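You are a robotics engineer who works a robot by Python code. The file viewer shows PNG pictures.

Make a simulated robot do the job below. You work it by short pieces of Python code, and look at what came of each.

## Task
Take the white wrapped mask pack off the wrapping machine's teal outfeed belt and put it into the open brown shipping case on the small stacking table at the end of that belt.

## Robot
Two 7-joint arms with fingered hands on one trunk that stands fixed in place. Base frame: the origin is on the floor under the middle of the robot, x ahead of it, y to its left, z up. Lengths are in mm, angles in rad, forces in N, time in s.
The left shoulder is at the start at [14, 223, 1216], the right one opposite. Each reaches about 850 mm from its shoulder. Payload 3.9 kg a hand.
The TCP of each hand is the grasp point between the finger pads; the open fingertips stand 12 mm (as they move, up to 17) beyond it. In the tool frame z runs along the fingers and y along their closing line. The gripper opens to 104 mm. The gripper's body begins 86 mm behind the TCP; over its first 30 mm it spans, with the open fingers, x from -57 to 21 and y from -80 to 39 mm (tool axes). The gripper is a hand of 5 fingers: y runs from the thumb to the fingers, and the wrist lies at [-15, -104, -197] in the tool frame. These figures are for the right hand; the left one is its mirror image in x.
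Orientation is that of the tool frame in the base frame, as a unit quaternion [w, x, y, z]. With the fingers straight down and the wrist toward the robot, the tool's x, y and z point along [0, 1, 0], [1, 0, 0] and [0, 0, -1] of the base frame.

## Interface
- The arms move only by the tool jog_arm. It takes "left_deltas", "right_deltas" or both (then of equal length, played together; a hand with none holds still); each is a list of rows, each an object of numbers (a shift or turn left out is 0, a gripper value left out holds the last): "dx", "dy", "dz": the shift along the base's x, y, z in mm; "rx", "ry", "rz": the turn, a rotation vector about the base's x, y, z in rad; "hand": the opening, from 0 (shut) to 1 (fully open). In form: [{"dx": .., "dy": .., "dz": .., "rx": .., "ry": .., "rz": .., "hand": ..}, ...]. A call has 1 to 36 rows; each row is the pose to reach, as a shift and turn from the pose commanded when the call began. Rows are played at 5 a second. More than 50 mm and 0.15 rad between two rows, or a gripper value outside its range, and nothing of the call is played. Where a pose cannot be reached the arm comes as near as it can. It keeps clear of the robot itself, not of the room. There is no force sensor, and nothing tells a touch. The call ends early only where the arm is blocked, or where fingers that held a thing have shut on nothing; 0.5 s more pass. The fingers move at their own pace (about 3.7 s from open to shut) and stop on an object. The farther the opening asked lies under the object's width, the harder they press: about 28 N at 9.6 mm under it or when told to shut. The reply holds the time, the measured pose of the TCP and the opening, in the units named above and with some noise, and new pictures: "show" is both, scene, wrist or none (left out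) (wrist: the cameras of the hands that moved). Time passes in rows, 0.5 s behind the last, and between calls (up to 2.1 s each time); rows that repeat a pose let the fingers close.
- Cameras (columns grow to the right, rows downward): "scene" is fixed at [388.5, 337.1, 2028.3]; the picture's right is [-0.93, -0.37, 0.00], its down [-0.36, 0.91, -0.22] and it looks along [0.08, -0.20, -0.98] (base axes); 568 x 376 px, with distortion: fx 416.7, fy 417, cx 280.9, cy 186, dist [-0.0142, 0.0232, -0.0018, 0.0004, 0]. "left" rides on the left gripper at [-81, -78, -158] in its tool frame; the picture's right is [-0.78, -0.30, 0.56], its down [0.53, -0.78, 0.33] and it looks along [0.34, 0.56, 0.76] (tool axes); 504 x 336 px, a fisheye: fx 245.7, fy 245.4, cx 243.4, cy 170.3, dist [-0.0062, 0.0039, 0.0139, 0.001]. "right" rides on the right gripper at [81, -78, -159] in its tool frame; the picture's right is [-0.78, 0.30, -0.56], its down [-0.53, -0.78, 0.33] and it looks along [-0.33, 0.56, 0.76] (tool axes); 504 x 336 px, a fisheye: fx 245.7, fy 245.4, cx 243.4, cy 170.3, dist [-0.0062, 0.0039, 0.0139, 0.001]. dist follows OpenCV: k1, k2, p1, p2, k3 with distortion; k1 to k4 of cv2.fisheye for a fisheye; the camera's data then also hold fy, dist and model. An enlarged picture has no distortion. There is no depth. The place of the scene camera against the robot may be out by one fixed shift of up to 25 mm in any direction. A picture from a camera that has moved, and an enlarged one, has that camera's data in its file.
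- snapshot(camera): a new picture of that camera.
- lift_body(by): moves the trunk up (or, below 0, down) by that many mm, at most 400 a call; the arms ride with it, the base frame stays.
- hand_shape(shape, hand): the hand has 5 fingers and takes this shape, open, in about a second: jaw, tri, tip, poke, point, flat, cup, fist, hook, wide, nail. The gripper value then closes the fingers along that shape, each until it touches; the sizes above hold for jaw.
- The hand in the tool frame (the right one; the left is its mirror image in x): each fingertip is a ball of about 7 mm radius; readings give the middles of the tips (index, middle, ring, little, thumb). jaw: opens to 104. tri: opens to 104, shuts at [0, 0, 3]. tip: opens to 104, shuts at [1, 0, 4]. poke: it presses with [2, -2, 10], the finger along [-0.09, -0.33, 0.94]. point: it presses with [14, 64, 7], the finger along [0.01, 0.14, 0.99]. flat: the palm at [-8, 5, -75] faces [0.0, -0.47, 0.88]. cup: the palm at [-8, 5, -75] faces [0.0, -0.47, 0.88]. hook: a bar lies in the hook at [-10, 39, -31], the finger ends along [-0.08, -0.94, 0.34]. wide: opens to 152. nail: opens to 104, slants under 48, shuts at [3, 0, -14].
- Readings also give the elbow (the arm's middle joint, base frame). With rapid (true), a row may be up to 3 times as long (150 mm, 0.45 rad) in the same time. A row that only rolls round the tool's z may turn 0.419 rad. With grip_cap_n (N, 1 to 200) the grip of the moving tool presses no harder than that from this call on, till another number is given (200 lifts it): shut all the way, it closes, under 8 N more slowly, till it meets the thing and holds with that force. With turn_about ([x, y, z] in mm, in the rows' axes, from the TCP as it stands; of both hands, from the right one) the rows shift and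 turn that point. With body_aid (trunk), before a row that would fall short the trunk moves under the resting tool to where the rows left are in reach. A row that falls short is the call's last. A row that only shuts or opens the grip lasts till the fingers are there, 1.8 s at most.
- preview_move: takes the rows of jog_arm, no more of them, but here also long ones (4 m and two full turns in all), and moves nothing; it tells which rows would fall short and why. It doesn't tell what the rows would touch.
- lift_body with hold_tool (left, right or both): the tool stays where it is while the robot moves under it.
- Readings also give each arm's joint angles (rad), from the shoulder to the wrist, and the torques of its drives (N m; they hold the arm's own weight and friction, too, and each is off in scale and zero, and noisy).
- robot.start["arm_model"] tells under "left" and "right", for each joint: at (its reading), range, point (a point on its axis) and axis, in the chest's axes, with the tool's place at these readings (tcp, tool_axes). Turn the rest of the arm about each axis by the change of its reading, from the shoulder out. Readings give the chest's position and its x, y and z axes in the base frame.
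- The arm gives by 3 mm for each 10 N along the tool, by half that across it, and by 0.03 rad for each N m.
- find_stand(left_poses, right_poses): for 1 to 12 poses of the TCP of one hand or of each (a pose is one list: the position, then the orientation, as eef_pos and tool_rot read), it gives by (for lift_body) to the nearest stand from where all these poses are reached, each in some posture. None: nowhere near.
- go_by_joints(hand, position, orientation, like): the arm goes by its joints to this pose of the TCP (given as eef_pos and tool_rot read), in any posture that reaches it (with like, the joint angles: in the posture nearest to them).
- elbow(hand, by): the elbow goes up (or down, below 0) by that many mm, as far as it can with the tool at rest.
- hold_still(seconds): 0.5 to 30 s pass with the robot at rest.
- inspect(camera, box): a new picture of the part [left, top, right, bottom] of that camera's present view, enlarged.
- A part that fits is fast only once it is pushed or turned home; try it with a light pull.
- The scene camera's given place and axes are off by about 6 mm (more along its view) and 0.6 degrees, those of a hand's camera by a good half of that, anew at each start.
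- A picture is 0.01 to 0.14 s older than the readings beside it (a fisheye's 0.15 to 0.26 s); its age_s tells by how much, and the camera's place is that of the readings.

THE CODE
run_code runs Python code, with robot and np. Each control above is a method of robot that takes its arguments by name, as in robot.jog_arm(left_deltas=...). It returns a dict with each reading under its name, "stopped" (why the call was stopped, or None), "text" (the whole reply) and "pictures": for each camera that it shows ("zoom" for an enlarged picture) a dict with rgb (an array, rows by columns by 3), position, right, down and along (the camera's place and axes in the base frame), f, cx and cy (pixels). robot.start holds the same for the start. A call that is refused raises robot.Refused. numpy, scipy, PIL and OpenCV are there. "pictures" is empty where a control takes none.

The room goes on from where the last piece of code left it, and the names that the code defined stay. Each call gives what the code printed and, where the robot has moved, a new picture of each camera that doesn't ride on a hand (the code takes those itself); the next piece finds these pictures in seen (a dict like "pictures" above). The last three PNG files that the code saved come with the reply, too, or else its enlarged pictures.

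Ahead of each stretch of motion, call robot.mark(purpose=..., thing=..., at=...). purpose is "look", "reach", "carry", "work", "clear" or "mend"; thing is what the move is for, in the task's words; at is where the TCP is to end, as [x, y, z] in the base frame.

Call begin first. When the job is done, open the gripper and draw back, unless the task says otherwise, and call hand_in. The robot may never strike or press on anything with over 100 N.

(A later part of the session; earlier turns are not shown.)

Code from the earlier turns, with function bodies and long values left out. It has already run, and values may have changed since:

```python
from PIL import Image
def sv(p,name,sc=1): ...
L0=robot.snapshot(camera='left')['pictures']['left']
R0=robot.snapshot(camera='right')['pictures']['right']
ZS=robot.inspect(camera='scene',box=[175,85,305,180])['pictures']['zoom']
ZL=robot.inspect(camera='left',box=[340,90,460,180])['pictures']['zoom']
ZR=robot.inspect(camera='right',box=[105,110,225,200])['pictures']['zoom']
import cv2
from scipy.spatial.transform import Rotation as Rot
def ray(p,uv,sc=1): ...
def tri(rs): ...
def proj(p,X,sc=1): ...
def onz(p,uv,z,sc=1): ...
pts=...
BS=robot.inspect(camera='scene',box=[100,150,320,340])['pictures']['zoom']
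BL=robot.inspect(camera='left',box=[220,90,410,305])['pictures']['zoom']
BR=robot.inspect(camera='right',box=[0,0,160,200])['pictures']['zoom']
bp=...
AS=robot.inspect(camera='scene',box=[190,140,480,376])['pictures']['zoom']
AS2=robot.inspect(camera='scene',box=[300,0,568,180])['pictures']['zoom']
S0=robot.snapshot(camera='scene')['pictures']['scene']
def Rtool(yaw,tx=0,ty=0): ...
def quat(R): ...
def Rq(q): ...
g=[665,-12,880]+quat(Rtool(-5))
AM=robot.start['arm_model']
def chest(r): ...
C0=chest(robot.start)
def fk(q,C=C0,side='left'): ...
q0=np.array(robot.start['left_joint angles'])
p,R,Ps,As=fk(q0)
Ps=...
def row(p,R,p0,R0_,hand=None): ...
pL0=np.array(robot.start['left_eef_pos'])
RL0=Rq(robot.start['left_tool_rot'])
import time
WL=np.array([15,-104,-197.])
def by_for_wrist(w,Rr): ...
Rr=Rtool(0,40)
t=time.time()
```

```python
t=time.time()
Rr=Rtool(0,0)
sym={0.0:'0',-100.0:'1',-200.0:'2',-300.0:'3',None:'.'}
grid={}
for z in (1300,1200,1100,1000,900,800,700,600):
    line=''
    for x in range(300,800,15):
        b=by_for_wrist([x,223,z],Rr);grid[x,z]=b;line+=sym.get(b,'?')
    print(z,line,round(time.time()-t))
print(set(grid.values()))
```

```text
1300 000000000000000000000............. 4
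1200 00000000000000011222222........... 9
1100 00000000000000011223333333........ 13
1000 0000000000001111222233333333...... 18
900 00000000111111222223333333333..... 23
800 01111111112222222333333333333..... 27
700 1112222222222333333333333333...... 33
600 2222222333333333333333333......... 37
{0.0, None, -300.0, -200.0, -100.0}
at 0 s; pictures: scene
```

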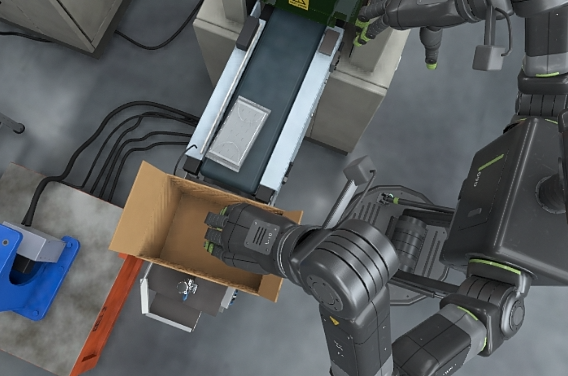

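```python
from PIL import ImageDraw
def overlay(p,pts,name,sc=2,lines=(),circles=()):
    im=Image.fromarray(np.asarray(p['rgb']).astype(np.uint8));im=im.resize((im.width*sc,im.height*sc),Image.LANCZOS);d=ImageDraw.Draw(im)
    if len(pts):
        for u,v in proj(p,np.array(pts,float),sc): d.ellipse([u-3,v-3,u+3,v+3],outline='red',width=2)
    for l in lines:
        l=np.array(l,float); l=np.concatenate([np.linspace(a,b,12) for a,b in zip(l[:-1],l[1:])])
        d.line([tuple(x) for x in proj(p,l,sc)],fill='yellow',width=1)
    for c,r in circles:
        u,v=proj(p,np.array(c,float),sc)[0]; rr=r*p['f']*sc/((np.array(c)-p['position'])@p['along']); d.ellipse([u-rr,v-rr,u+rr,v+rr],outline='cyan')
    im.save(name)
p,R,Ps,As=fk(q0)
tips=pL0+np.array(robot.start['left_fingertips'])@RL0.T
pR0=np.array(robot.start['right_eef_pos']);RR0=Rq(robot.start['right_tool_rot'])
tipsR=pR0+np.array(robot.start['right_fingertips'])@RR0.T
print(AS['f'],As)
overlay(AS,list(tips)+list(Ps)+[L0['position']],'o1.png',lines=[Ps[1:],[Ps[5]-45*As[5],Ps[5]+45*As[5]],[Ps[5],Ps[5]+300*As[4]]],circles=[(Ps[5],45),(Ps[5]+100*As[4],40),(Ps[5]+180*As[4],40),(Ps[6],32)])
overlay(AS2,list(tipsR)+[R0['position'],L0['position']],'o2.png')
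FL=robot.inspect(camera='left',box=[160,120,300,310])['pictures']['zoom']
overlay(FL,tips,'o3.png',circles=[(t,7) for t in tips])
```

```text
662.8 [[-0.  -1.   0. ]
 [-0.6  0.   0.8]
 [-0.6 -0.6 -0.5]
 [ 0.8 -0.3 -0.6]
 [-0.4  0.5 -0.8]
 [-0.4 -0.9 -0.3]
 [-0.6  0.   0.8]]
at 0 s; pictures: o1.png, o2.png, o3.png
```

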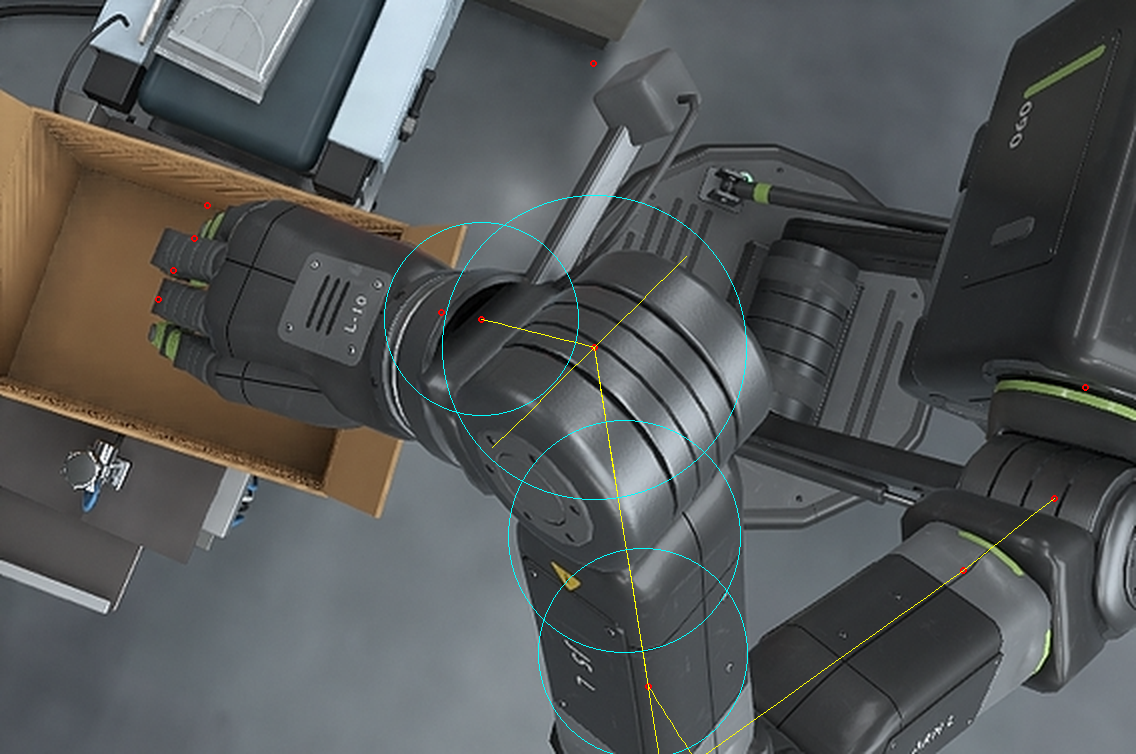

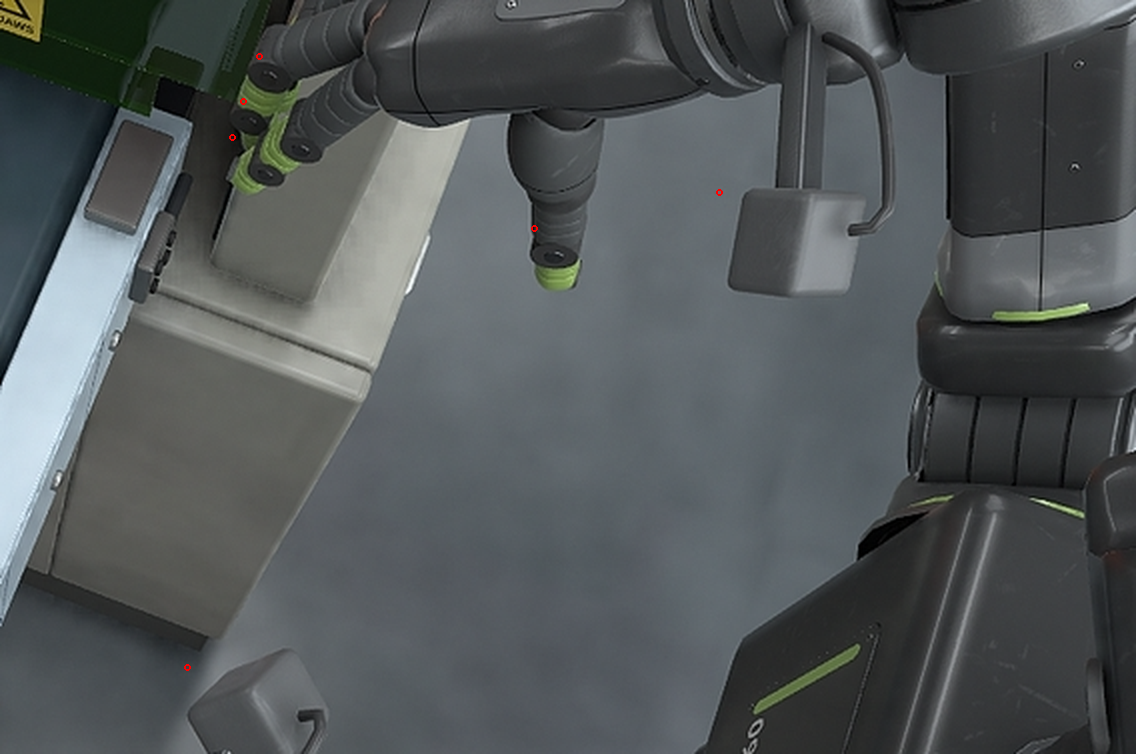

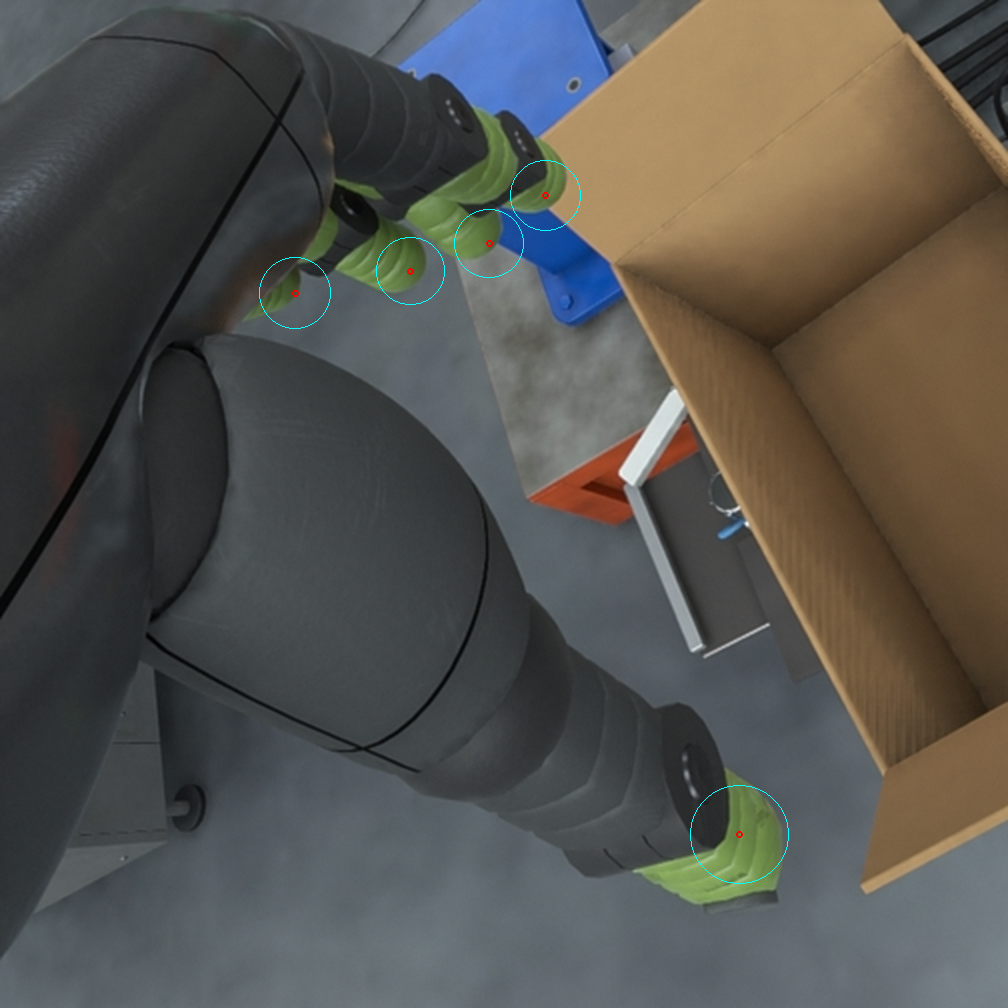

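```python
from scipy.optimize import least_squares
OBS=[] # (camname, pic, ptname, uv, sc, sigma_px)
for k,v in pts.items():
    if k in('loopD','loopC','rod'): continue
    for cn,pp,uv in zip('SLR',(ZS,ZL,ZR),v): OBS.append((cn,pp,k,uv,2,2.0))
for k,v in bp.items():
    for cn,pp,uv in zip('SLR',(BS,BL,BR),v): OBS.append((cn,pp,k,uv,2,3.0))
OBS+= [('S',BS,'floorFR',(461,167),2,3.0),('L',BL,'floorFR',(473,308),2,3.0),('L',ZL,'nearrail',(313,847),2,2.),('R',ZR,'nearrail',(125,610),2,2.),('S',BS,'flapFL',(166,392),2,3.),('R',BR,'flapFL',(553,537),2,3.)]
KNOWN=[('S',AS2,tipsR[4],(557,270),2,5.),('S',AS2,tipsR[0],(248,179),2,5.),('L',FL,tips[0],(533,182),2,8.),('L',FL,tips[1],(472,231),2,8.),('L',FL,tips[2],(396,263),2,8.),('L',FL,tips[4],(730,845),2,15.)]
def corr(cn,p,par):
    e=par[cn]; M=np.array([p['right'],p['down'],p['along']]).T
    M2=M@cv2.Rodrigues(np.array(e[3:6]))[0]
    q=dict(p);q['position']=np.array(p['position'])+M@e[:3];q['right'],q['down'],q['along']=M2.T
    return q
def BA():
    names=sorted({o[2] for o in OBS})
    X0=np.array([tri([ray(o[1],o[3],o[4]) for o in OBS if o[2]==n])[0] for n in names])
    sig=np.array([14,14,16,.007,.007,.007]+[2.5,2.5,3,.005,.005,.005]*2)
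    def res(x):
        par={c:x[6*i:6*i+6]*sig[6*i:6*i+6] for i,c in enumerate('SLR')};X=x[18:].reshape(-1,3)
        r=[x[:18]];cache={}
        for cn,p,n,uv,sc,s in OBS:
            if id(p) not in cache: cache[id(p)]=corr(cn,p,par)
            r.append((proj(cache[id(p)],X[names.index(n)],sc)[0]-uv)/s)
        for cn,p,Xk,uv,sc,s in KNOWN: r.append((proj(corr(cn,p,par),Xk,sc)[0]-uv)/s)
        return np.concatenate(r)
    so=least_squares(res,np.r_[np.zeros(18),X0.ravel()],loss='soft_l1',f_scale=2)
    par={c:so.x[6*i:6*i+6]*sig[6*i:6*i+6] for i,c in enumerate('SLR')}
    cov=np.linalg.inv(so.jac.T@so.jac);sd=np.sqrt(np.diag(cov))[18:].reshape(-1,3)
    X=dict(zip(names,so.x[18:].reshape(-1,3)))
    print('cost',so.cost,len(so.fun))
    for c in par: print(c,par[c][:3],np.degrees(par[c][3:]).round(2).tolist())
    for n,s in zip(names,sd): print(n,X[n],s)
    return par,X
PAR,X=BA()
```

```text
cost 13.643983300145933 156
S [ -7.6 -13.7   1.9] [0.07, 0.21, -0.19]
L [1.8 1.6 4.8] [0.02, 0.08, -0.15]
R [ 0.1 -0.2  0.1] [0.17, -0.15, -0.02]
A [ 705.6 -116.4  896.6] [ 6.9  5.  14.1]
B [ 600.  -108.   896.7] [ 5.2  4.8 14.2]
C [616.4  98.7 897.2] [ 5.2  2.1 13.3]
D [721.4  90.9 897.7] [ 6.9  2.2 13.4]
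a [701.  -99.7 903.6] [ 6.8  4.7 13.9]
d [714.4  74.5 904.9] [ 6.8  2.3 13.3]
flapFL [ 746.5  401.8 1171.3] [7.  4.8 9.1]
flapFR [ 762.7  205.9 1173.1] [7.1 2.1 8.6]
flapNL [ 389.4  372.2 1152.2] [1.9 4.3 8.6]
flapNR [ 405.9  175.6 1153. ] [1.9 1.7 9.2]
floorFL [728.7 396.6 867.8] [ 7.8  5.4 15.8]
floorFR [746.3 205.6 865.1] [ 9.2  3.1 19.5]
hole [751.7  78.7 906.2] [ 7.4  2.3 13.3]
loopA [693.  -93.6 908.1] [ 6.6  4.5 13.7]
loopB [613.6 -86.1 907.8] [ 5.3  4.4 13.7]
nearrail [548.2 103.2 887.9] [ 4.2  2.  13.7]
railin [728.6 103.4 890.5] [ 7.1  2.2 13.6]
railout [779.4 103.7 891.2] [ 7.9  2.2 13.7]
rimFL [ 715.6  400.2 1085.4] [ 6.7  4.8 10.3]
rimFR [ 735.3  201.5 1082.8] [ 7.1  2.3 10.8]
rimNL [ 429.9  376.3 1070. ] [ 2.4  4.5 10.4]
rimNR [ 447.8  178.  1062.2] [ 2.6  1.9 11.7]
at 0 s; pictures: none, as the robot has not moved
```

```python
LIM=np.array(AM['left']['range'])
def swivel(Ps):
    s,e,w=Ps[1],Ps[3],Ps[5];u=(w-s)/np.linalg.norm(w-s)
    up=np.array([0,0,1.])-u*u[2];up/=np.linalg.norm(up);lf=np.cross(up,u)
    return np.degrees(np.arctan2((e-s)@lf,(e-s)@up))  # 0 = up, 90 = out to the left
def ik(p,R,sw,qi,C=C0):
    def res(q):
        pp,RR,Ps,_=fk(q,C)
        return np.r_[pp-p,300*cv2.Rodrigues(RR@R.T)[0].ravel(),0.05*(swivel(Ps)-sw)]
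    so=least_squares(res,np.clip(qi,LIM[:,0]+.021,LIM[:,1]-.021),bounds=(LIM[:,0]+.02,LIM[:,1]-.02))
    return so.x,np.linalg.norm(so.fun[:6])
def make_case(X):
    rim=np.array([X[k] for k in('rimNR','rimFR','rimFL','rimNL')]);c=rim.mean(0)
    ex=(rim[1]-rim[0]+rim[2]-rim[3]);ey=(rim[3]-rim[0]+rim[2]-rim[1])
    a=(np.arctan2(ex[1],ex[0])+np.arctan2(-ey[0],ey[1]))/2
    hl=np.linalg.norm(ex[:2])/4;hw=np.linalg.norm(ey[:2])/4
    ex=np.array([np.cos(a),np.sin(a),0]);ey=np.array([-ex[1],ex[0],0]);ez=np.array([0,0,1.])
    H=c[2]-X['floorFL'][2]
    NR,FR,FL_,NL=[c+sx*hl*ex+sy*hw*ey for sx,sy in((-1,-1),(1,-1),(1,1),(-1,1))]
    fn=(X['flapNR']+X['flapNL']-NR-NL)/2;fn-=ey*(fn@ey);ff=(X['flapFR']+X['flapFL']-FR-FL_)/2;ff-=ey*(ff@ey)
    pl={'right':(NR,FR-NR,-H*ez),'left':(NL,FL_-NL,-H*ez),'near':(NR,NL-NR,-H*ez),'far':(FR,FL_-FR,-H*ez),'nflap':(NR,NL-NR,fn),'fflap':(FR,FL_-FR,ff)}
    return dict(c=c,a=np.degrees(a),hl=hl,hw=hw,H=H,ex=ex,ey=ey,pl=pl)
CASE=make_case(X);print({k:v for k,v in CASE.items()})
def dplate(P,pl):
    o,a,b=pl;d=P-o
    s=np.clip(d@a/(a@a),0,1);t=np.clip(d@b/(b@b),0,1)
    return np.linalg.norm(d-s[:,None]*a-t[:,None]*b,axis=1)
def hand_spheres(op=106):
    e=(op-104)/2;S=[]
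    for x in(-6,11,28,45):
        S+=[(x,59+e,3,8),(x,63+e*.8,-15,10),(x,55+e*.6,-35,11),(x,40+e*.3,-55,13)]
    for x in(-5,17,40): S+=[(x,24,-78,19),(x,-5,-100,20),(x*.7+5,-30,-118,22)]
    S+=[(0,-60-e,2,8),(0,-55-e*.8,-20,12),(0,-45-e*.5,-50,15),(0,-35,-80,20),(15,-50,-127,33),(15,-70,-154,36)]
    return np.array(S,float)
CAMS=np.array([(-86,-87,-171,24),(-85,-105,-190,10),(-50,-85,-165,12)],float)
def clear(q,C=C0,op=106,pack=None,case=None):
    case=case or CASE
    p,R,Ps,As=fk(q,C);G={}
    h=hand_spheres(op);G['hand']=(p+h[:,:3]@R.T,h[:,3]);G['cam']=(p+CAMS[:,:3]@R.T,CAMS[:,3])
    G['wrist']=(np.array([Ps[5]+s*As[5] for s in(-15,0,15)]),np.full(3,45.))
    G['fore']=(np.array([Ps[5]+s*As[4] for s in range(40,300,10)]),42.)
    G['upper']=(np.linspace(Ps[1],Ps[3],12),52.)
    if pack is not None: G['pack']=(p+pack@R.T,0.)
    out={}
    for g,(P,r) in G.items():
        b=min(((dplate(P,pl)-r).min(),n) for n,pl in case['pl'].items());out[g]=(round(b[0]),b[1])
    return out
fz=CASE['c'][2]-CASE['H']
qi=np.array([1.5,0.6,-2.0,0.9,1.0,-1.0,0.5])
for al in(15,20,25):
  for dx in(-60,-40,-20):
    Rr=Rtool(CASE['a']-90,al);p=CASE['c']+dx*CASE['ex'];p[2]=fz-10+12+54*np.sin(np.radians(al))
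    for sw in(0,30,50,70):
        q,e=ik(p,Rr,sw,qi);Ps=fk(q)[2]
        print(al,dx,sw,'err%.1f'%e,'sw%.0f'%swivel(Ps),q.round(2).tolist(),Ps[3],clear(q))
```

```text
([286.5,  25.4,   0. ]), array([  -0. ,   -0. , -207.3])), 'left': (array([ 430.1,  375.6, 1075.1]), array([286.5,  25.4,   0. ]), array([  -0. ,   -0. , -207.3])), 'near': (array([ 447.7,  177. , 1075.1]), array([-17.6, 198.6,   0. ]), array([  -0. ,   -0. , -207.3])), 'far': (array([ 734.2,  202.4, 1075.1]), array([-17.6, 198.6,   0. ]), array([  -0. ,   -0. , -207.3])), 'nflap': (array([ 447.7,  177. , 1075.1]), array([-17.6, 198.6,   0. ]), array([-41.1,  -3.6,  77.5])), 'fflap': (array([ 734.2,  202.4, 1075.1]), array([-17.6, 198.6,   0. ]), array([29.2,  2.6, 97.1]))}}
15 -60 0 err0.0 sw42 [1.85, 0.58, -2.55, 1.2, 2.67, -0.85, -1.49] [ 288.9  392.7 1271.4] {'hand': (24, 'right'), 'cam': (-22, 'near'), 'wrist': (-4, 'left'), 'fore': (5, 'nflap'), 'upper': (105, 'nflap')}
15 -60 30 err0.0 sw42 [1.85, 0.58, -2.55, 1.2, 2.67, -0.85, -1.49] [ 288.9  392.7 1271.4] {'hand': (24, 'right'), 'cam': (-22, 'near'), 'wrist': (-4, 'left'), 'fore': (5, 'nflap'), 'upper': (105, 'nflap')}
15 -60 50 err0.0 sw50 [1.79, 0.64, -2.39, 1.2, 2.49, -0.89, -1.4] [ 282.2  407.3 1255.3] {'hand': (24, 'right'), 'cam': (-22, 'near'), 'wrist': (-3, 'left'), 'fore': (-3, 'nflap'), 'upper': (100, 'nflap')}
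15 -60 70 err0.0 sw73 [1.56, 0.76, -1.92, 1.2, 2.07, -1.06, -1.22] [ 264.7  433.7 1201.8] {'hand': (24, 'right'), 'cam': (-22, 'near'), 'wrist': (-3, 'left'), 'fore': (-18, 'nflap'), 'upper': (95, 'nflap')}
15 -40 0 err0.0 sw41 [1.8, 0.53, -2.55, 1.07, 2.73, -0.9, -1.54] [ 299.1  378.  1261.7] {'hand': (24, 'right'), 'cam': (-6, 'near'), 'wrist': (-4, 'left'), 'fore': (10, 'nflap'), 'upper': (89, 'nflap')}
15 -40 30 err0.0 sw41 [1.8, 0.53, -2.55, 1.07, 2.73, -0.9, -1.54] [ 299.1  378.1 1261.7] {'hand': (24, 'right'), 'cam': (-6, 'near'), 'wrist': (-4, 'left'), 'fore': (10, 'nflap'), 'upper': (89, 'nflap')}
15 -40 50 err0.0 sw50 [1.74, 0.59, -2.36, 1.07, 2.53, -0.95, -1.44] [ 292.2  393.9 1244.8] {'hand': (24, 'right'), 'cam': (-6, 'near'), 'wrist': (-3, 'left'), 'fore': (-1, 'nflap'), 'upper': (83, 'nflap')}
15 -40 70 err0.0 sw72 [1.55, 0.69, -1.92, 1.07, 2.12, -1.09, -1.29] [ 277.5  417.2 1198.9] {'hand': (24, 'right'), 'cam': (-6, 'near'), 'wrist': (-3, 'left'), 'fore': (-17, 'nflap'), 'upper': (77, 'nflap')}
15 -20 0 err0.0 sw39 [1.75, 0.47, -2.55, 0.92, 2.79, -0.98, -1.59] [ 309.1  361.9 1248.8] {'hand': (24, 'right'), 'cam': (14, 'near'), 'wrist': (-4, 'left'), 'fore': (12, 'nflap'), 'upper': (73, 'nflap')}
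15 -20 30 err0.0 sw39 [1.75, 0.47, -2.55, 0.92, 2.79, -0.98, -1.59] [ 309.1  361.9 1248.8] {'hand': (24, 'right'), 'cam': (14, 'near'), 'wrist': (-4, 'left'), 'fore': (12, 'nflap'), 'upper': (73, 'nflap')}
15 -20 50 err0.0 sw50 [1.69, 0.54, -2.34, 0.92, 2.56, -1.02, -1.49] [ 302.4  378.1 1232.2] {'hand': (24, 'right'), 'cam': (14, 'near'), 'wrist': (-4, 'left'), 'fore': (-1, 'nflap'), 'upper': (66, 'nflap')}
15 -20 70 err0.0 sw70 [1.54, 0.62, -1.94, 0.92, 2.19, -1.13, -1.36] [ 291.1  397.1 1196.3] {'hand': (24, 'right'), 'cam': (14, 'near'), 'wrist': (-3, 'left'), 'fore': (-21, 'nflap'), 'upper': (58, 'nflap')}
20 -60 0 err0.0 sw42 [1.87, 0.55, -2.55, 1.22, 2.55, -0.85, -1.37] [ 292.6  384.  1278.4] {'hand': (24, 'right'), 'cam': (-24, 'nflap'), 'wrist': (18, 'left'), 'fore': (12, 'nflap'), 'upper': (107, 'nflap')}
20 -60 30 err0.0 sw42 [1.87, 0.55, -2.55, 1.22, 2.55, -0.85, -1.37] [ 292.6  384.  1278.4] {'hand': (24, 'right'), 'cam': (-24, 'nflap'), 'wrist': (18, 'left'), 'fore': (12, 'nflap'), 'upper': (107, 'nflap')}
20 -60 50 err0.0 sw52 [1.8, 0.62, -2.37, 1.22, 2.36, -0.91, -1.27] [ 285.6  401.3 1259.3] {'hand': (24, 'right'), 'cam': (-24, 'nflap'), 'wrist': (18, 'left'), 'fore': (2, 'nflap'), 'upper': (99, 'nflap')}
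20 -60 70 err0.0 sw71 [1.61, 0.72, -1.97, 1.22, 2.01, -1.07, -1.14] [ 271.8  425.5 1212.7] {'hand': (24, 'right'), 'cam': (-24, 'nflap'), 'wrist': (19, 'left'), 'fore': (-21, 'nflap'), 'upper': (90, 'nflap')}
20 -40 0 err0.0 sw41 [1.82, 0.5, -2.55, 1.09, 2.62, -0.9, -1.43] [ 302.2  369.8 1268.8] {'hand': (24, 'right'), 'cam': (-6, 'near'), 'wrist': (17, 'left'), 'fore': (17, 'nflap'), 'upper': (93, 'nflap')}
20 -40 30 err0.0 sw41 [1.82, 0.5, -2.55, 1.09, 2.62, -0.9, -1.43] [ 302.2  369.9 1268.8] {'hand': (24, 'right'), 'cam': (-6, 'near'), 'wrist': (17, 'left'), 'fore': (17, 'nflap'), 'upper': (93, 'nflap')}
20 -40 50 err0.0 sw50 [1.76, 0.56, -2.37, 1.09, 2.42, -0.95, -1.34] [ 296.1  386.  1252. ] {'hand': (24, 'right'), 'cam': (-6, 'near'), 'wrist': (18, 'left'), 'fore': (7, 'nflap'), 'upper': (85, 'nflap')}
20 -40 70 err0.0 sw70 [1.59, 0.66, -1.97, 1.09, 2.06, -1.1, -1.21] [ 283.7  409.3 1209.5] {'hand': (24, 'right'), 'cam': (-6, 'near'), 'wrist': (18, 'left'), 'fore': (-19, 'nflap'), 'upper': (73, 'nflap')}
20 -20 0 err0.0 sw39 [1.78, 0.45, -2.55, 0.95, 2.68, -0.97, -1.49] [ 311.7  354.3 1256.1] {'hand': (24, 'right'), 'cam': (14, 'near'), 'wrist': (17, 'left'), 'fore': (19, 'nflap'), 'upper': (78, 'nflap')}
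20 -20 30 err0.0 sw39 [1.78, 0.45, -2.55, 0.95, 2.68, -0.97, -1.49] [ 311.7  354.3 1256.1] {'hand': (24, 'right'), 'cam': (14, 'near'), 'wrist': (17, 'left'), 'fore': (19, 'nflap'), 'upper': (78, 'nflap')}
20 -20 50 err0.0 sw50 [1.72, 0.51, -2.34, 0.95, 2.46, -1.02, -1.39] [ 305.6  370.8 1239.3] {'hand': (24, 'right'), 'cam': (14, 'near'), 'wrist': (17, 'left'), 'fore': (7, 'nflap'), 'upper': (68, 'nflap')}
20 -20 70 err0.0 sw70 [1.57, 0.6, -1.96, 0.95, 2.1, -1.14, -1.28] [ 295.2  391.  1202.7] {'hand': (24, 'right'), 'cam': (14, 'near'), 'wrist': (18, 'left'), 'fore': (-19, 'nflap'), 'upper': (56, 'nflap')}
25 -60 0 err0.0 sw42 [1.88, 0.51, -2.55, 1.23, 2.44, -0.86, -1.26] [ 296.8  374.1 1284.1] {'hand': (24, 'right'), 'cam': (-22, 'nflap'), 'wrist': (38, 'left'), 'fore': (18, 'nflap'), 'upper': (109, 'nflap')}
25 -60 30 err0.0 sw42 [1.88, 0.51, -2.55, 1.23, 2.44, -0.86, -1.26] [ 296.8  374.1 1284.1] {'hand': (24, 'right'), 'cam': (-22, 'nflap'), 'wrist': (38, 'left'), 'fore': (18, 'nflap'), 'upper': (109, 'nflap')}
25 -60 50 err0.0 sw50 [1.82, 0.58, -2.4, 1.23, 2.28, -0.92, -1.18] [ 291.3  390.  1267.3] {'hand': (24, 'right'), 'cam': (-22, 'nflap'), 'wrist': (39, 'left'), 'fore': (10, 'nflap'), 'upper': (100, 'nflap')}
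25 -60 70 err0.0 sw70 [1.63, 0.69, -1.99, 1.23, 1.94, -1.1, -1.05] [ 278.2  417.  1218.7] {'hand': (24, 'right'), 'cam': (-22, 'nflap'), 'wrist': (40, 'left'), 'fore': (-18, 'nflap'), 'upper': (85, 'nflap')}
25 -40 0 err0.0 sw40 [1.84, 0.47, -2.55, 1.11, 2.51, -0.91, -1.32] [ 305.8  360.4 1274.4] {'hand': (24, 'right'), 'cam': (-4, 'near'), 'wrist': (38, 'left'), 'fore': (23, 'nflap'), 'upper': (96, 'nflap')}
25 -40 30 err0.0 sw40 [1.84, 0.47, -2.55, 1.11, 2.51, -0.91, -1.32] [ 305.8  360.4 1274.4] {'hand': (24, 'right'), 'cam': (-4, 'near'), 'wrist': (38, 'left'), 'fore': (23, 'nflap'), 'upper': (96, 'nflap')}
25 -40 50 err0.0 sw50 [1.78, 0.54, -2.36, 1.11, 2.31, -0.97, -1.24] [ 300.   378.1 1256.1] {'hand': (24, 'right'), 'cam': (-4, 'near'), 'wrist': (38, 'left'), 'fore': (12, 'nflap'), 'upper': (85, 'nflap')}
25 -40 70 err0.0 sw70 [1.61, 0.63, -1.97, 1.11, 1.97, -1.13, -1.12] [ 288.7  401.8 1213. ] {'hand': (24, 'right'), 'cam': (-4, 'near'), 'wrist': (39, 'left'), 'fore': (-15, 'nflap'), 'upper': (69, 'nflap')}
25 -20 0 err0.0 sw39 [1.79, 0.42, -2.55, 0.97, 2.57, -0.97, -1.39] [ 314.6  345.4 1261.7] {'hand': (24, 'right'), 'cam': (15, 'near'), 'wrist': (38, 'left'), 'fore': (24, 'nflap'), 'upper': (81, 'nflap')}
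25 -20 30 err0.0 sw39 [1.79, 0.42, -2.55, 0.97, 2.57, -0.97, -1.39] [ 314.6  345.4 1261.7] {'hand': (24, 'right'), 'cam': (15, 'near'), 'wrist': (38, 'left'), 'fore': (24, 'nflap'), 'upper': (81, 'nflap')}
25 -20 50 err0.0 sw50 [1.73, 0.49, -2.34, 0.97, 2.35, -1.03, -1.3] [ 309.2  362.8 1244.3] {'hand': (24, 'right'), 'cam': (15, 'near'), 'wrist': (38, 'left'), 'fore': (13, 'nflap'), 'upper': (70, 'nflap')}
25 -20 70 err0.0 sw66 [1.61, 0.56, -2.03, 0.97, 2.06, -1.14, -1.21] [ 301.4  380.8 1214.3] {'hand': (24, 'right'), 'cam': (15, 'near'), 'wrist': (39, 'left'), 'fore': (-9, 'nflap'), 'upper': (55, 'nflap')}
at 0 s; pictures: none, as the robot has not moved
```

```python
for yaw,q7 in((-90,-1.4),(90,1.7)):
 for al in(18,22):
  for dx in(-20,0,20):
    Rr=Rtool(CASE['a']+yaw,al);p=CASE['c']+dx*CASE['ex'];p[2]=fz-10+12+54*np.sin(np.radians(al))
    for sw in(40,50):
        q,e=ik(p,Rr,sw,np.array([1.75,.45,-2.45,.95,2.5,-1,q7]));Ps=fk(q)[2]
        print(yaw,al,dx,sw,'err%.1f'%e,'sw%.0f'%swivel(Ps),q.round(2).tolist(),clear(q))
print()
for z in(1080,1000,900):
  for sw in (45,60,90):
    q,e=ik(np.array([660,-20,z]),Rtool(-4.5),sw,np.array([1.7,.1,-2.4,.9,2.5,-1,0]));Ps=fk(q)[2]
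    print(z,'err%.1f'%e,'sw%.0f'%swivel(Ps),q.round(2).tolist(),Ps[3],clear(q))
print('start swivel',swivel(fk(q0)[2]))
qa,e=ik(np.array([655,-20,1070]),Rtool(-4.5),50,np.array([1.7,.1,-2.4,.9,2.5,-1,0]))
for s in np.linspace(0,1,9):
    q=q0+(qa-q0)*s;p,R,Ps,_=fk(q);print(p,R[:,2].round(2).tolist(),Ps[5],min(clear(q).values()))
```

```text
-90 18 -20 40 err0.0 sw42 [1.75, 0.48, -2.48, 0.94, 2.65, -0.98, -1.5] {'hand': (24, 'right'), 'cam': (14, 'near'), 'wrist': (9, 'left'), 'fore': (13, 'nflap'), 'upper': (73, 'nflap')}
-90 18 -20 50 err0.0 sw50 [1.71, 0.52, -2.34, 0.94, 2.5, -1.01, -1.43] {'hand': (24, 'right'), 'cam': (14, 'near'), 'wrist': (9, 'left'), 'fore': (4, 'nflap'), 'upper': (67, 'nflap')}
-90 18 0 40 err0.0 sw41 [1.69, 0.42, -2.48, 0.76, 2.71, -1.06, -1.55] {'hand': (24, 'right'), 'cam': (34, 'near'), 'wrist': (9, 'left'), 'fore': (10, 'nflap'), 'upper': (56, 'nflap')}
-90 18 0 50 err0.0 sw51 [1.65, 0.46, -2.3, 0.76, 2.52, -1.1, -1.49] {'hand': (24, 'right'), 'cam': (34, 'near'), 'wrist': (9, 'left'), 'fore': (0, 'nflap'), 'upper': (50, 'nflap')}
-90 18 20 40 err0.0 sw43 [1.59, 0.35, -2.4, 0.52, 2.69, -1.19, -1.59] {'hand': (24, 'right'), 'cam': (46, 'left'), 'wrist': (9, 'left'), 'fore': (-5, 'nflap'), 'upper': (31, 'nflap')}
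-90 18 20 50 err0.0 sw51 [1.57, 0.37, -2.27, 0.52, 2.55, -1.2, -1.56] {'hand': (24, 'right'), 'cam': (46, 'left'), 'wrist': (9, 'left'), 'fore': (-11, 'nflap'), 'upper': (29, 'nflap')}
-90 22 -20 40 err0.0 sw41 [1.77, 0.45, -2.51, 0.96, 2.59, -0.98, -1.43] {'hand': (24, 'right'), 'cam': (14, 'near'), 'wrist': (26, 'left'), 'fore': (19, 'nflap'), 'upper': (77, 'nflap')}
-90 22 -20 50 err0.0 sw46 [1.75, 0.48, -2.42, 0.96, 2.5, -1.0, -1.39] {'hand': (24, 'right'), 'cam': (14, 'near'), 'wrist': (26, 'left'), 'fore': (15, 'nflap'), 'upper': (73, 'nflap')}
-90 22 0 40 err0.0 sw41 [1.71, 0.4, -2.48, 0.79, 2.63, -1.06, -1.48] {'hand': (24, 'right'), 'cam': (34, 'near'), 'wrist': (26, 'left'), 'fore': (15, 'nflap'), 'upper': (59, 'nflap')}
-90 22 0 50 err0.0 sw49 [1.67, 0.44, -2.33, 0.79, 2.47, -1.09, -1.43] {'hand': (24, 'right'), 'cam': (34, 'near'), 'wrist': (26, 'left'), 'fore': (7, 'nflap'), 'upper': (53, 'nflap')}
-90 22 20 40 err0.0 sw42 [1.62, 0.33, -2.44, 0.55, 2.64, -1.17, -1.54] {'hand': (24, 'right'), 'cam': (54, 'near'), 'wrist': (25, 'left'), 'fore': (3, 'nflap'), 'upper': (35, 'nflap')}
-90 22 20 50 err0.0 sw50 [1.59, 0.35, -2.29, 0.55, 2.49, -1.19, -1.5] {'hand': (24, 'right'), 'cam': (54, 'near'), 'wrist': (25, 'left'), 'fore': (-4, 'nflap'), 'upper': (32, 'nflap')}
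90 18 -20 40 err0.0 sw40 [1.83, 0.39, -2.53, 1.16, 1.92, -1.13, 2.25] {'hand': (24, 'left'), 'cam': (46, 'right'), 'wrist': (12, 'right'), 'fore': (19, 'nflap'), 'upper': (92, 'nflap')}
90 18 -20 50 err0.0 sw50 [1.77, 0.46, -2.36, 1.16, 1.77, -1.22, 2.28] {'hand': (24, 'left'), 'cam': (46, 'right'), 'wrist': (13, 'right'), 'fore': (10, 'nflap'), 'upper': (79, 'nflap')}
90 18 0 40 err0.0 sw40 [1.79, 0.36, -2.51, 1.03, 1.96, -1.16, 2.17] {'hand': (24, 'left'), 'cam': (34, 'far'), 'wrist': (12, 'right'), 'fore': (21, 'nflap'), 'upper': (78, 'nflap')}
90 18 0 50 err0.0 sw50 [1.73, 0.42, -2.34, 1.03, 1.8, -1.24, 2.2] {'hand': (24, 'left'), 'cam': (34, 'far'), 'wrist': (12, 'right'), 'fore': (11, 'nflap'), 'upper': (66, 'nflap')}
90 18 20 40 err0.0 sw40 [1.73, 0.32, -2.49, 0.88, 1.99, -1.2, 2.09] {'hand': (24, 'left'), 'cam': (14, 'far'), 'wrist': (11, 'right'), 'fore': (18, 'nflap'), 'upper': (61, 'nflap')}
90 18 20 50 err0.0 sw44 [1.71, 0.34, -2.42, 0.88, 1.92, -1.22, 2.1] {'hand': (24, 'left'), 'cam': (14, 'far'), 'wrist': (11, 'right'), 'fore': (14, 'nflap'), 'upper': (58, 'nflap')}
90 22 -20 40 err0.0 sw41 [1.85, 0.43, -2.53, 1.17, 1.97, -1.09, 2.2] {'hand': (24, 'left'), 'cam': (54, 'far'), 'wrist': (28, 'right'), 'fore': (21, 'nflap'), 'upper': (97, 'nflap')}
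90 22 -20 50 err0.0 sw50 [1.79, 0.49, -2.37, 1.17, 1.83, -1.18, 2.23] {'hand': (24, 'left'), 'cam': (54, 'far'), 'wrist': (29, 'right'), 'fore': (12, 'nflap'), 'upper': (84, 'nflap')}
90 22 0 40 err0.0 sw41 [1.8, 0.39, -2.51, 1.04, 2.01, -1.12, 2.12] {'hand': (24, 'left'), 'cam': (34, 'far'), 'wrist': (28, 'right'), 'fore': (23, 'nflap'), 'upper': (83, 'nflap')}
90 22 0 50 err0.0 sw50 [1.74, 0.45, -2.35, 1.04, 1.86, -1.2, 2.16] {'hand': (24, 'left'), 'cam': (34, 'far'), 'wrist': (28, 'right'), 'fore': (13, 'nflap'), 'upper': (71, 'nflap')}
90 22 20 40 err0.0 sw43 [1.73, 0.36, -2.46, 0.89, 2.01, -1.18, 2.05] {'hand': (24, 'left'), 'cam': (14, 'far'), 'wrist': (27, 'right'), 'fore': (19, 'nflap'), 'upper': (64, 'nflap')}
90 22 20 50 err0.0 sw43 [1.73, 0.36, -2.45, 0.89, 2.01, -1.18, 2.05] {'hand': (24, 'left'), 'cam': (14, 'far'), 'wrist': (27, 'right'), 'fore': (19, 'nflap'), 'upper': (64, 'nflap')}

1080 err0.0 sw45 [1.97, -0.06, -2.25, 0.86, 1.85, -0.87, 0.85] [ 320.3  185.7 1326.9] {'hand': (172, 'right'), 'cam': (290, 'right'), 'wrist': (212, 'nflap'), 'fore': (130, 'nflap'), 'upper': (142, 'nflap')}
1080 err0.0 sw60 [1.89, -0.01, -2.02, 0.86, 1.61, -0.98, 0.87] [ 329.   200.9 1304.3] {'hand': (172, 'right'), 'cam': (290, 'right'), 'wrist': (211, 'nflap'), 'fore': (110, 'nflap'), 'upper': (117, 'nflap')}
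1080 err0.0 sw90 [1.68, 0.03, -1.53, 0.86, 1.16, -1.2, 0.82] [ 340.3  212.9 1247.8] {'hand': (172, 'right'), 'cam': (290, 'right'), 'wrist': (212, 'nflap'), 'fore': (60, 'nflap'), 'upper': (62, 'nflap')}
1000 err0.0 sw45 [1.85, -0.07, -2.3, 0.89, 1.73, -0.76, 0.97] [ 331.4  183.7 1288.5] {'hand': (156, 'right'), 'cam': (254, 'right'), 'wrist': (174, 'right'), 'fore': (80, 'nflap'), 'upper': (103, 'nflap')}
1000 err0.0 sw60 [1.76, -0.01, -2.06, 0.89, 1.5, -0.88, 0.97] [ 337.6  201.1 1264.5] {'hand': (156, 'right'), 'cam': (254, 'right'), 'wrist': (174, 'right'), 'fore': (59, 'nflap'), 'upper': (78, 'nflap')}
1000 err0.0 sw90 [1.56, 0.04, -1.58, 0.89, 1.07, -1.1, 0.89] [ 341.8  216.3 1205.9] {'hand': (156, 'right'), 'cam': (254, 'right'), 'wrist': (173, 'right'), 'fore': (9, 'nflap'), 'upper': (29, 'nflap')}
900 err0.0 sw45 [1.66, -0.12, -2.36, 0.78, 1.62, -0.65, 1.05] [ 337.5  169.3 1224. ] {'hand': (153, 'right'), 'cam': (238, 'right'), 'wrist': (135, 'right'), 'fore': (20, 'nflap'), 'upper': (47, 'nflap')}
900 err0.0 sw60 [1.58, -0.06, -2.13, 0.78, 1.39, -0.75, 1.04] [ 339.7  185.7 1203.6] {'hand': (153, 'right'), 'cam': (238, 'right'), 'wrist': (135, 'right'), 'fore': (-3, 'nflap'), 'upper': (31, 'nflap')}
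900 err0.0 sw90 [1.4, -0.0, -1.65, 0.78, 0.98, -0.94, 0.93] [ 335.5  202.1 1153.9] {'hand': (153, 'right'), 'cam': (238, 'right'), 'wrist': (133, 'right'), 'fore': (-27, 'nflap'), 'upper': (16, 'nflap')}
start swivel 115.31532708906074
[ 448.2  274.6 1434.6] [-0.0, -0.0, -1.0] [ 344.   289.9 1631.9] (244, 'nflap')
[ 494.7  227.7 1398.9] [-0.03, -0.0, -1.0] [ 396.6  244.1 1599.3] (230, 'nflap')
[ 534.7  183.1 1356.6] [-0.05, 0.0, -1.0] [ 441.4  200.  1559.2] (208, 'nflap')
[ 568.1  141.5 1309.5] [-0.07, 0.0, -1.0] [ 478.1  158.7 1513.6] (180, 'fflap')
[ 595.5  103.5 1259.8] [-0.08, 0.0, -1.0] [ 506.7  120.6 1464.4] (138, 'fflap')
[ 617.2   69.  1209.3] [-0.07, 0.01, -1.0] [ 527.7   86.1 1413.6] (122, 'fflap')
[ 633.9   37.5 1159.8] [-0.06, 0.01, -1.0] [ 541.7   55.3 1362.8] (128, 'fflap')
[ 646.4    8.2 1112.9] [-0.03, 0.01, -1.0] [ 549.5   27.8 1313.7] (140, 'nflap')
[ 655.  -20. 1070.] [-0.0, -0.0, -1.0] [ 552.     3.1 1267.3] (119, 'nflap')
at 0 s; pictures: none, as the robot has not moved
```

```python
P1=np.array([655,-25,1010.]);RG=Rtool(-4.5)
qa,e=ik(P1,RG,34,np.array([1.85,-.1,-2.48,.9,1.9,-.7,1.0]));print(qa.round(2).tolist(),e,swivel(fk(qa)[2]))
cl=[min(clear(q0+(qa-q0)*s,op=152).values()) for s in np.linspace(0,1,11)];print(cl)
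def show(r):
    print('stopped',r['stopped'],'t',r.get('t'))
    for k in('left_eef_pos','left_tool_rot','left_opening','left_fingertips','left_joint angles','left_joint torques','left_elbow','chest position','trunk travel left (down, up)','right_eef_pos'): print(' ',k,r.get(k))
    q=np.array(r['left_joint angles']);C=chest(r);print('  swivel',swivel(fk(q,C)[2]),'fk',fk(q,C)[0],clear(q,C,op=r['left_opening']))
assert min(cl)[0]>60
robot.mark(purpose='reach',thing='white wrapped mask pack',at=[660,-25,900])
r=robot.hand_shape(shape='wide',hand='left')
r=robot.go_by_joints(hand='left',position=P1.tolist(),orientation=quat(RG),like=qa.tolist());show(r);print(r['text'][:300])
r1=robot.snapshot(camera='left');L1=r1['pictures']['left'];sv(L1,'l1.png',2)
R1=robot.snapshot(camera='right')['pictures']['right'];sv(R1,'r1.png',2)
```

```text
[1.93, -0.13, -2.46, 0.91, 1.93, -0.69, 0.95] 7.47314678171037e-06 34.07098786384453
[(244, 'nflap'), (232, 'nflap'), (205, 'nflap'), (172, 'nflap'), (130, 'fflap'), (109, 'fflap'), (112, 'fflap'), (122, 'right'), (132, 'nflap'), (114, 'nflap'), (103, 'nflap')]
stopped None t 3.7
  left_eef_pos [655.0, -24.8, 1009.6]
  left_tool_rot [0.0, 0.735, 0.679, 0.0]
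  left_opening 151.6
  left_fingertips [[-6.5, 81.8, -13.2], [10.8, 83.1, -12.6], [28.2, 83.9, -16.6], [46.2, 76.0, -35.2], [0.0, -82.7, -15.1]]
  left_joint angles [1.84, -0.037, -2.183, 0.93, 1.607, -0.829, 1.007]
  left_joint torques [29.09, 1.41, 3.08, -3.83, -0.43, 0.38, 0.01]
  left_elbow [331.1, 195.2, 1286.7]
  chest position [-23.5, 0.3, 1216.5]
  trunk travel left (down, up) [-330.0, 61.0]
  right_eef_pos [365.8, -64.0, 1445.2]
  swivel 51.80232884225492 fk [ 654.9  -24.7 1009.6] {'hand': (162, 'right'), 'cam': (261, 'right'), 'wrist': (184, 'right'), 'fore': (80, 'nflap'), 'upper': (100, 'nflap')}
t: 3.7
left_eef_pos: [655.0, -24.8, 1009.6]
left_tool_rot: [0.0, 0.735, 0.679, 0.0]
left_opening: 151.6
left_shape: wide
left_fingertips: [[-6.5, 81.8, -13.2], [10.8, 83.1, -12.6], [28.2, 83.9, -16.6], [46.2, 76.0, -35.2], [0.0, -82.7, -15.1]]
left_joint angles: [1.84, -0.037, -2.183, 0.93, 1.607, -
at 4 s; pictures: scene, l1.png, r1.png
```

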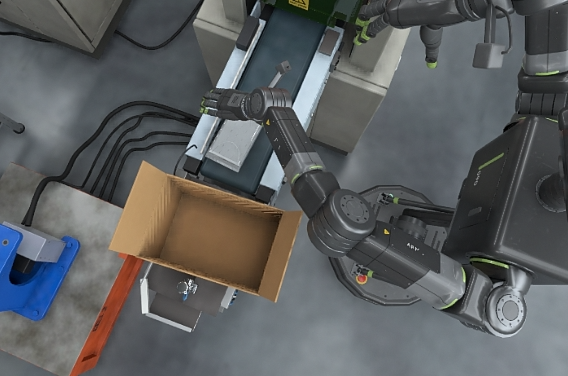

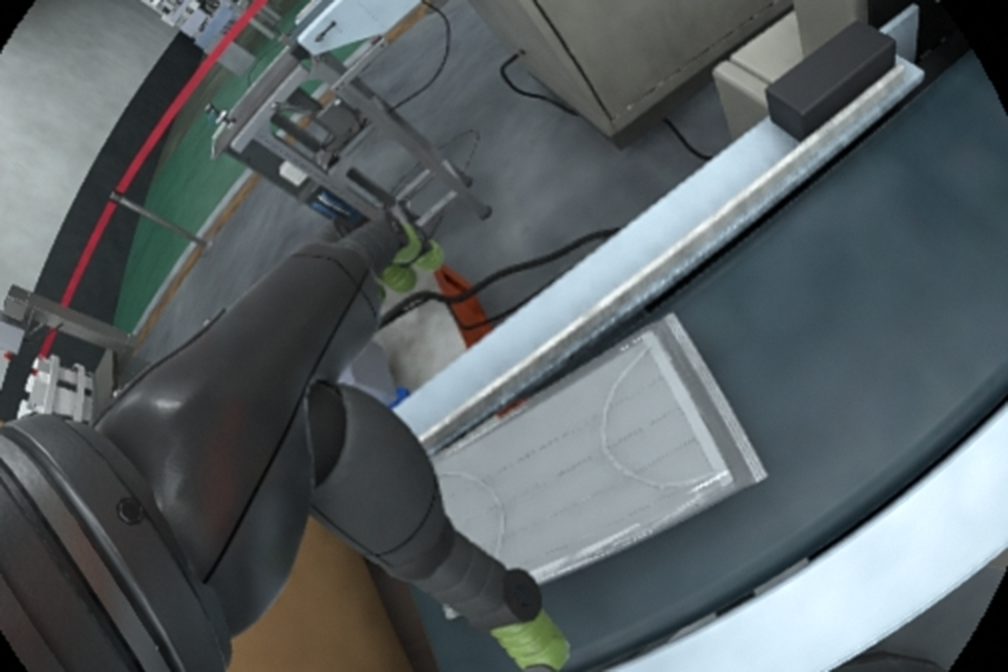

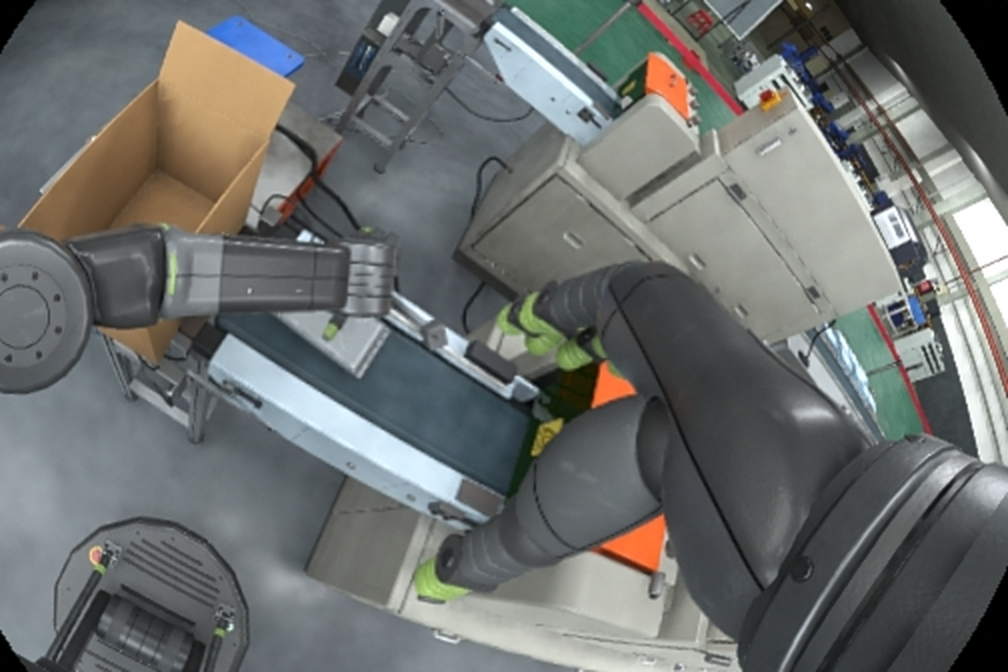

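```python
ZL3=robot.inspect(camera='left',box=[205,140,400,325])['pictures']['zoom']; sv(ZL3,'zl3.png',2)
BS3=robot.inspect(camera='scene',box=[100,150,320,310])['pictures']['zoom']; sv(BS3,'bs3.png',2)
ZR3=robot.inspect(camera='right',box=[140,105,280,215])['pictures']['zoom']; sv(ZR3,'zr3.png',2)
print(proj(corr('L',ZL3,PAR),np.array([X[k] for k in('A','B','C','a','loopA','loopB')]),2))
```

```text
[[563.1  93.2]
 [803.5 432.6]
 [119.4 731. ]
 [516.6 130.1]
 [509.7 157.9]
 [671.4 422.5]]
at 4 s; pictures: zl3.png, bs3.png, zr3.png
```

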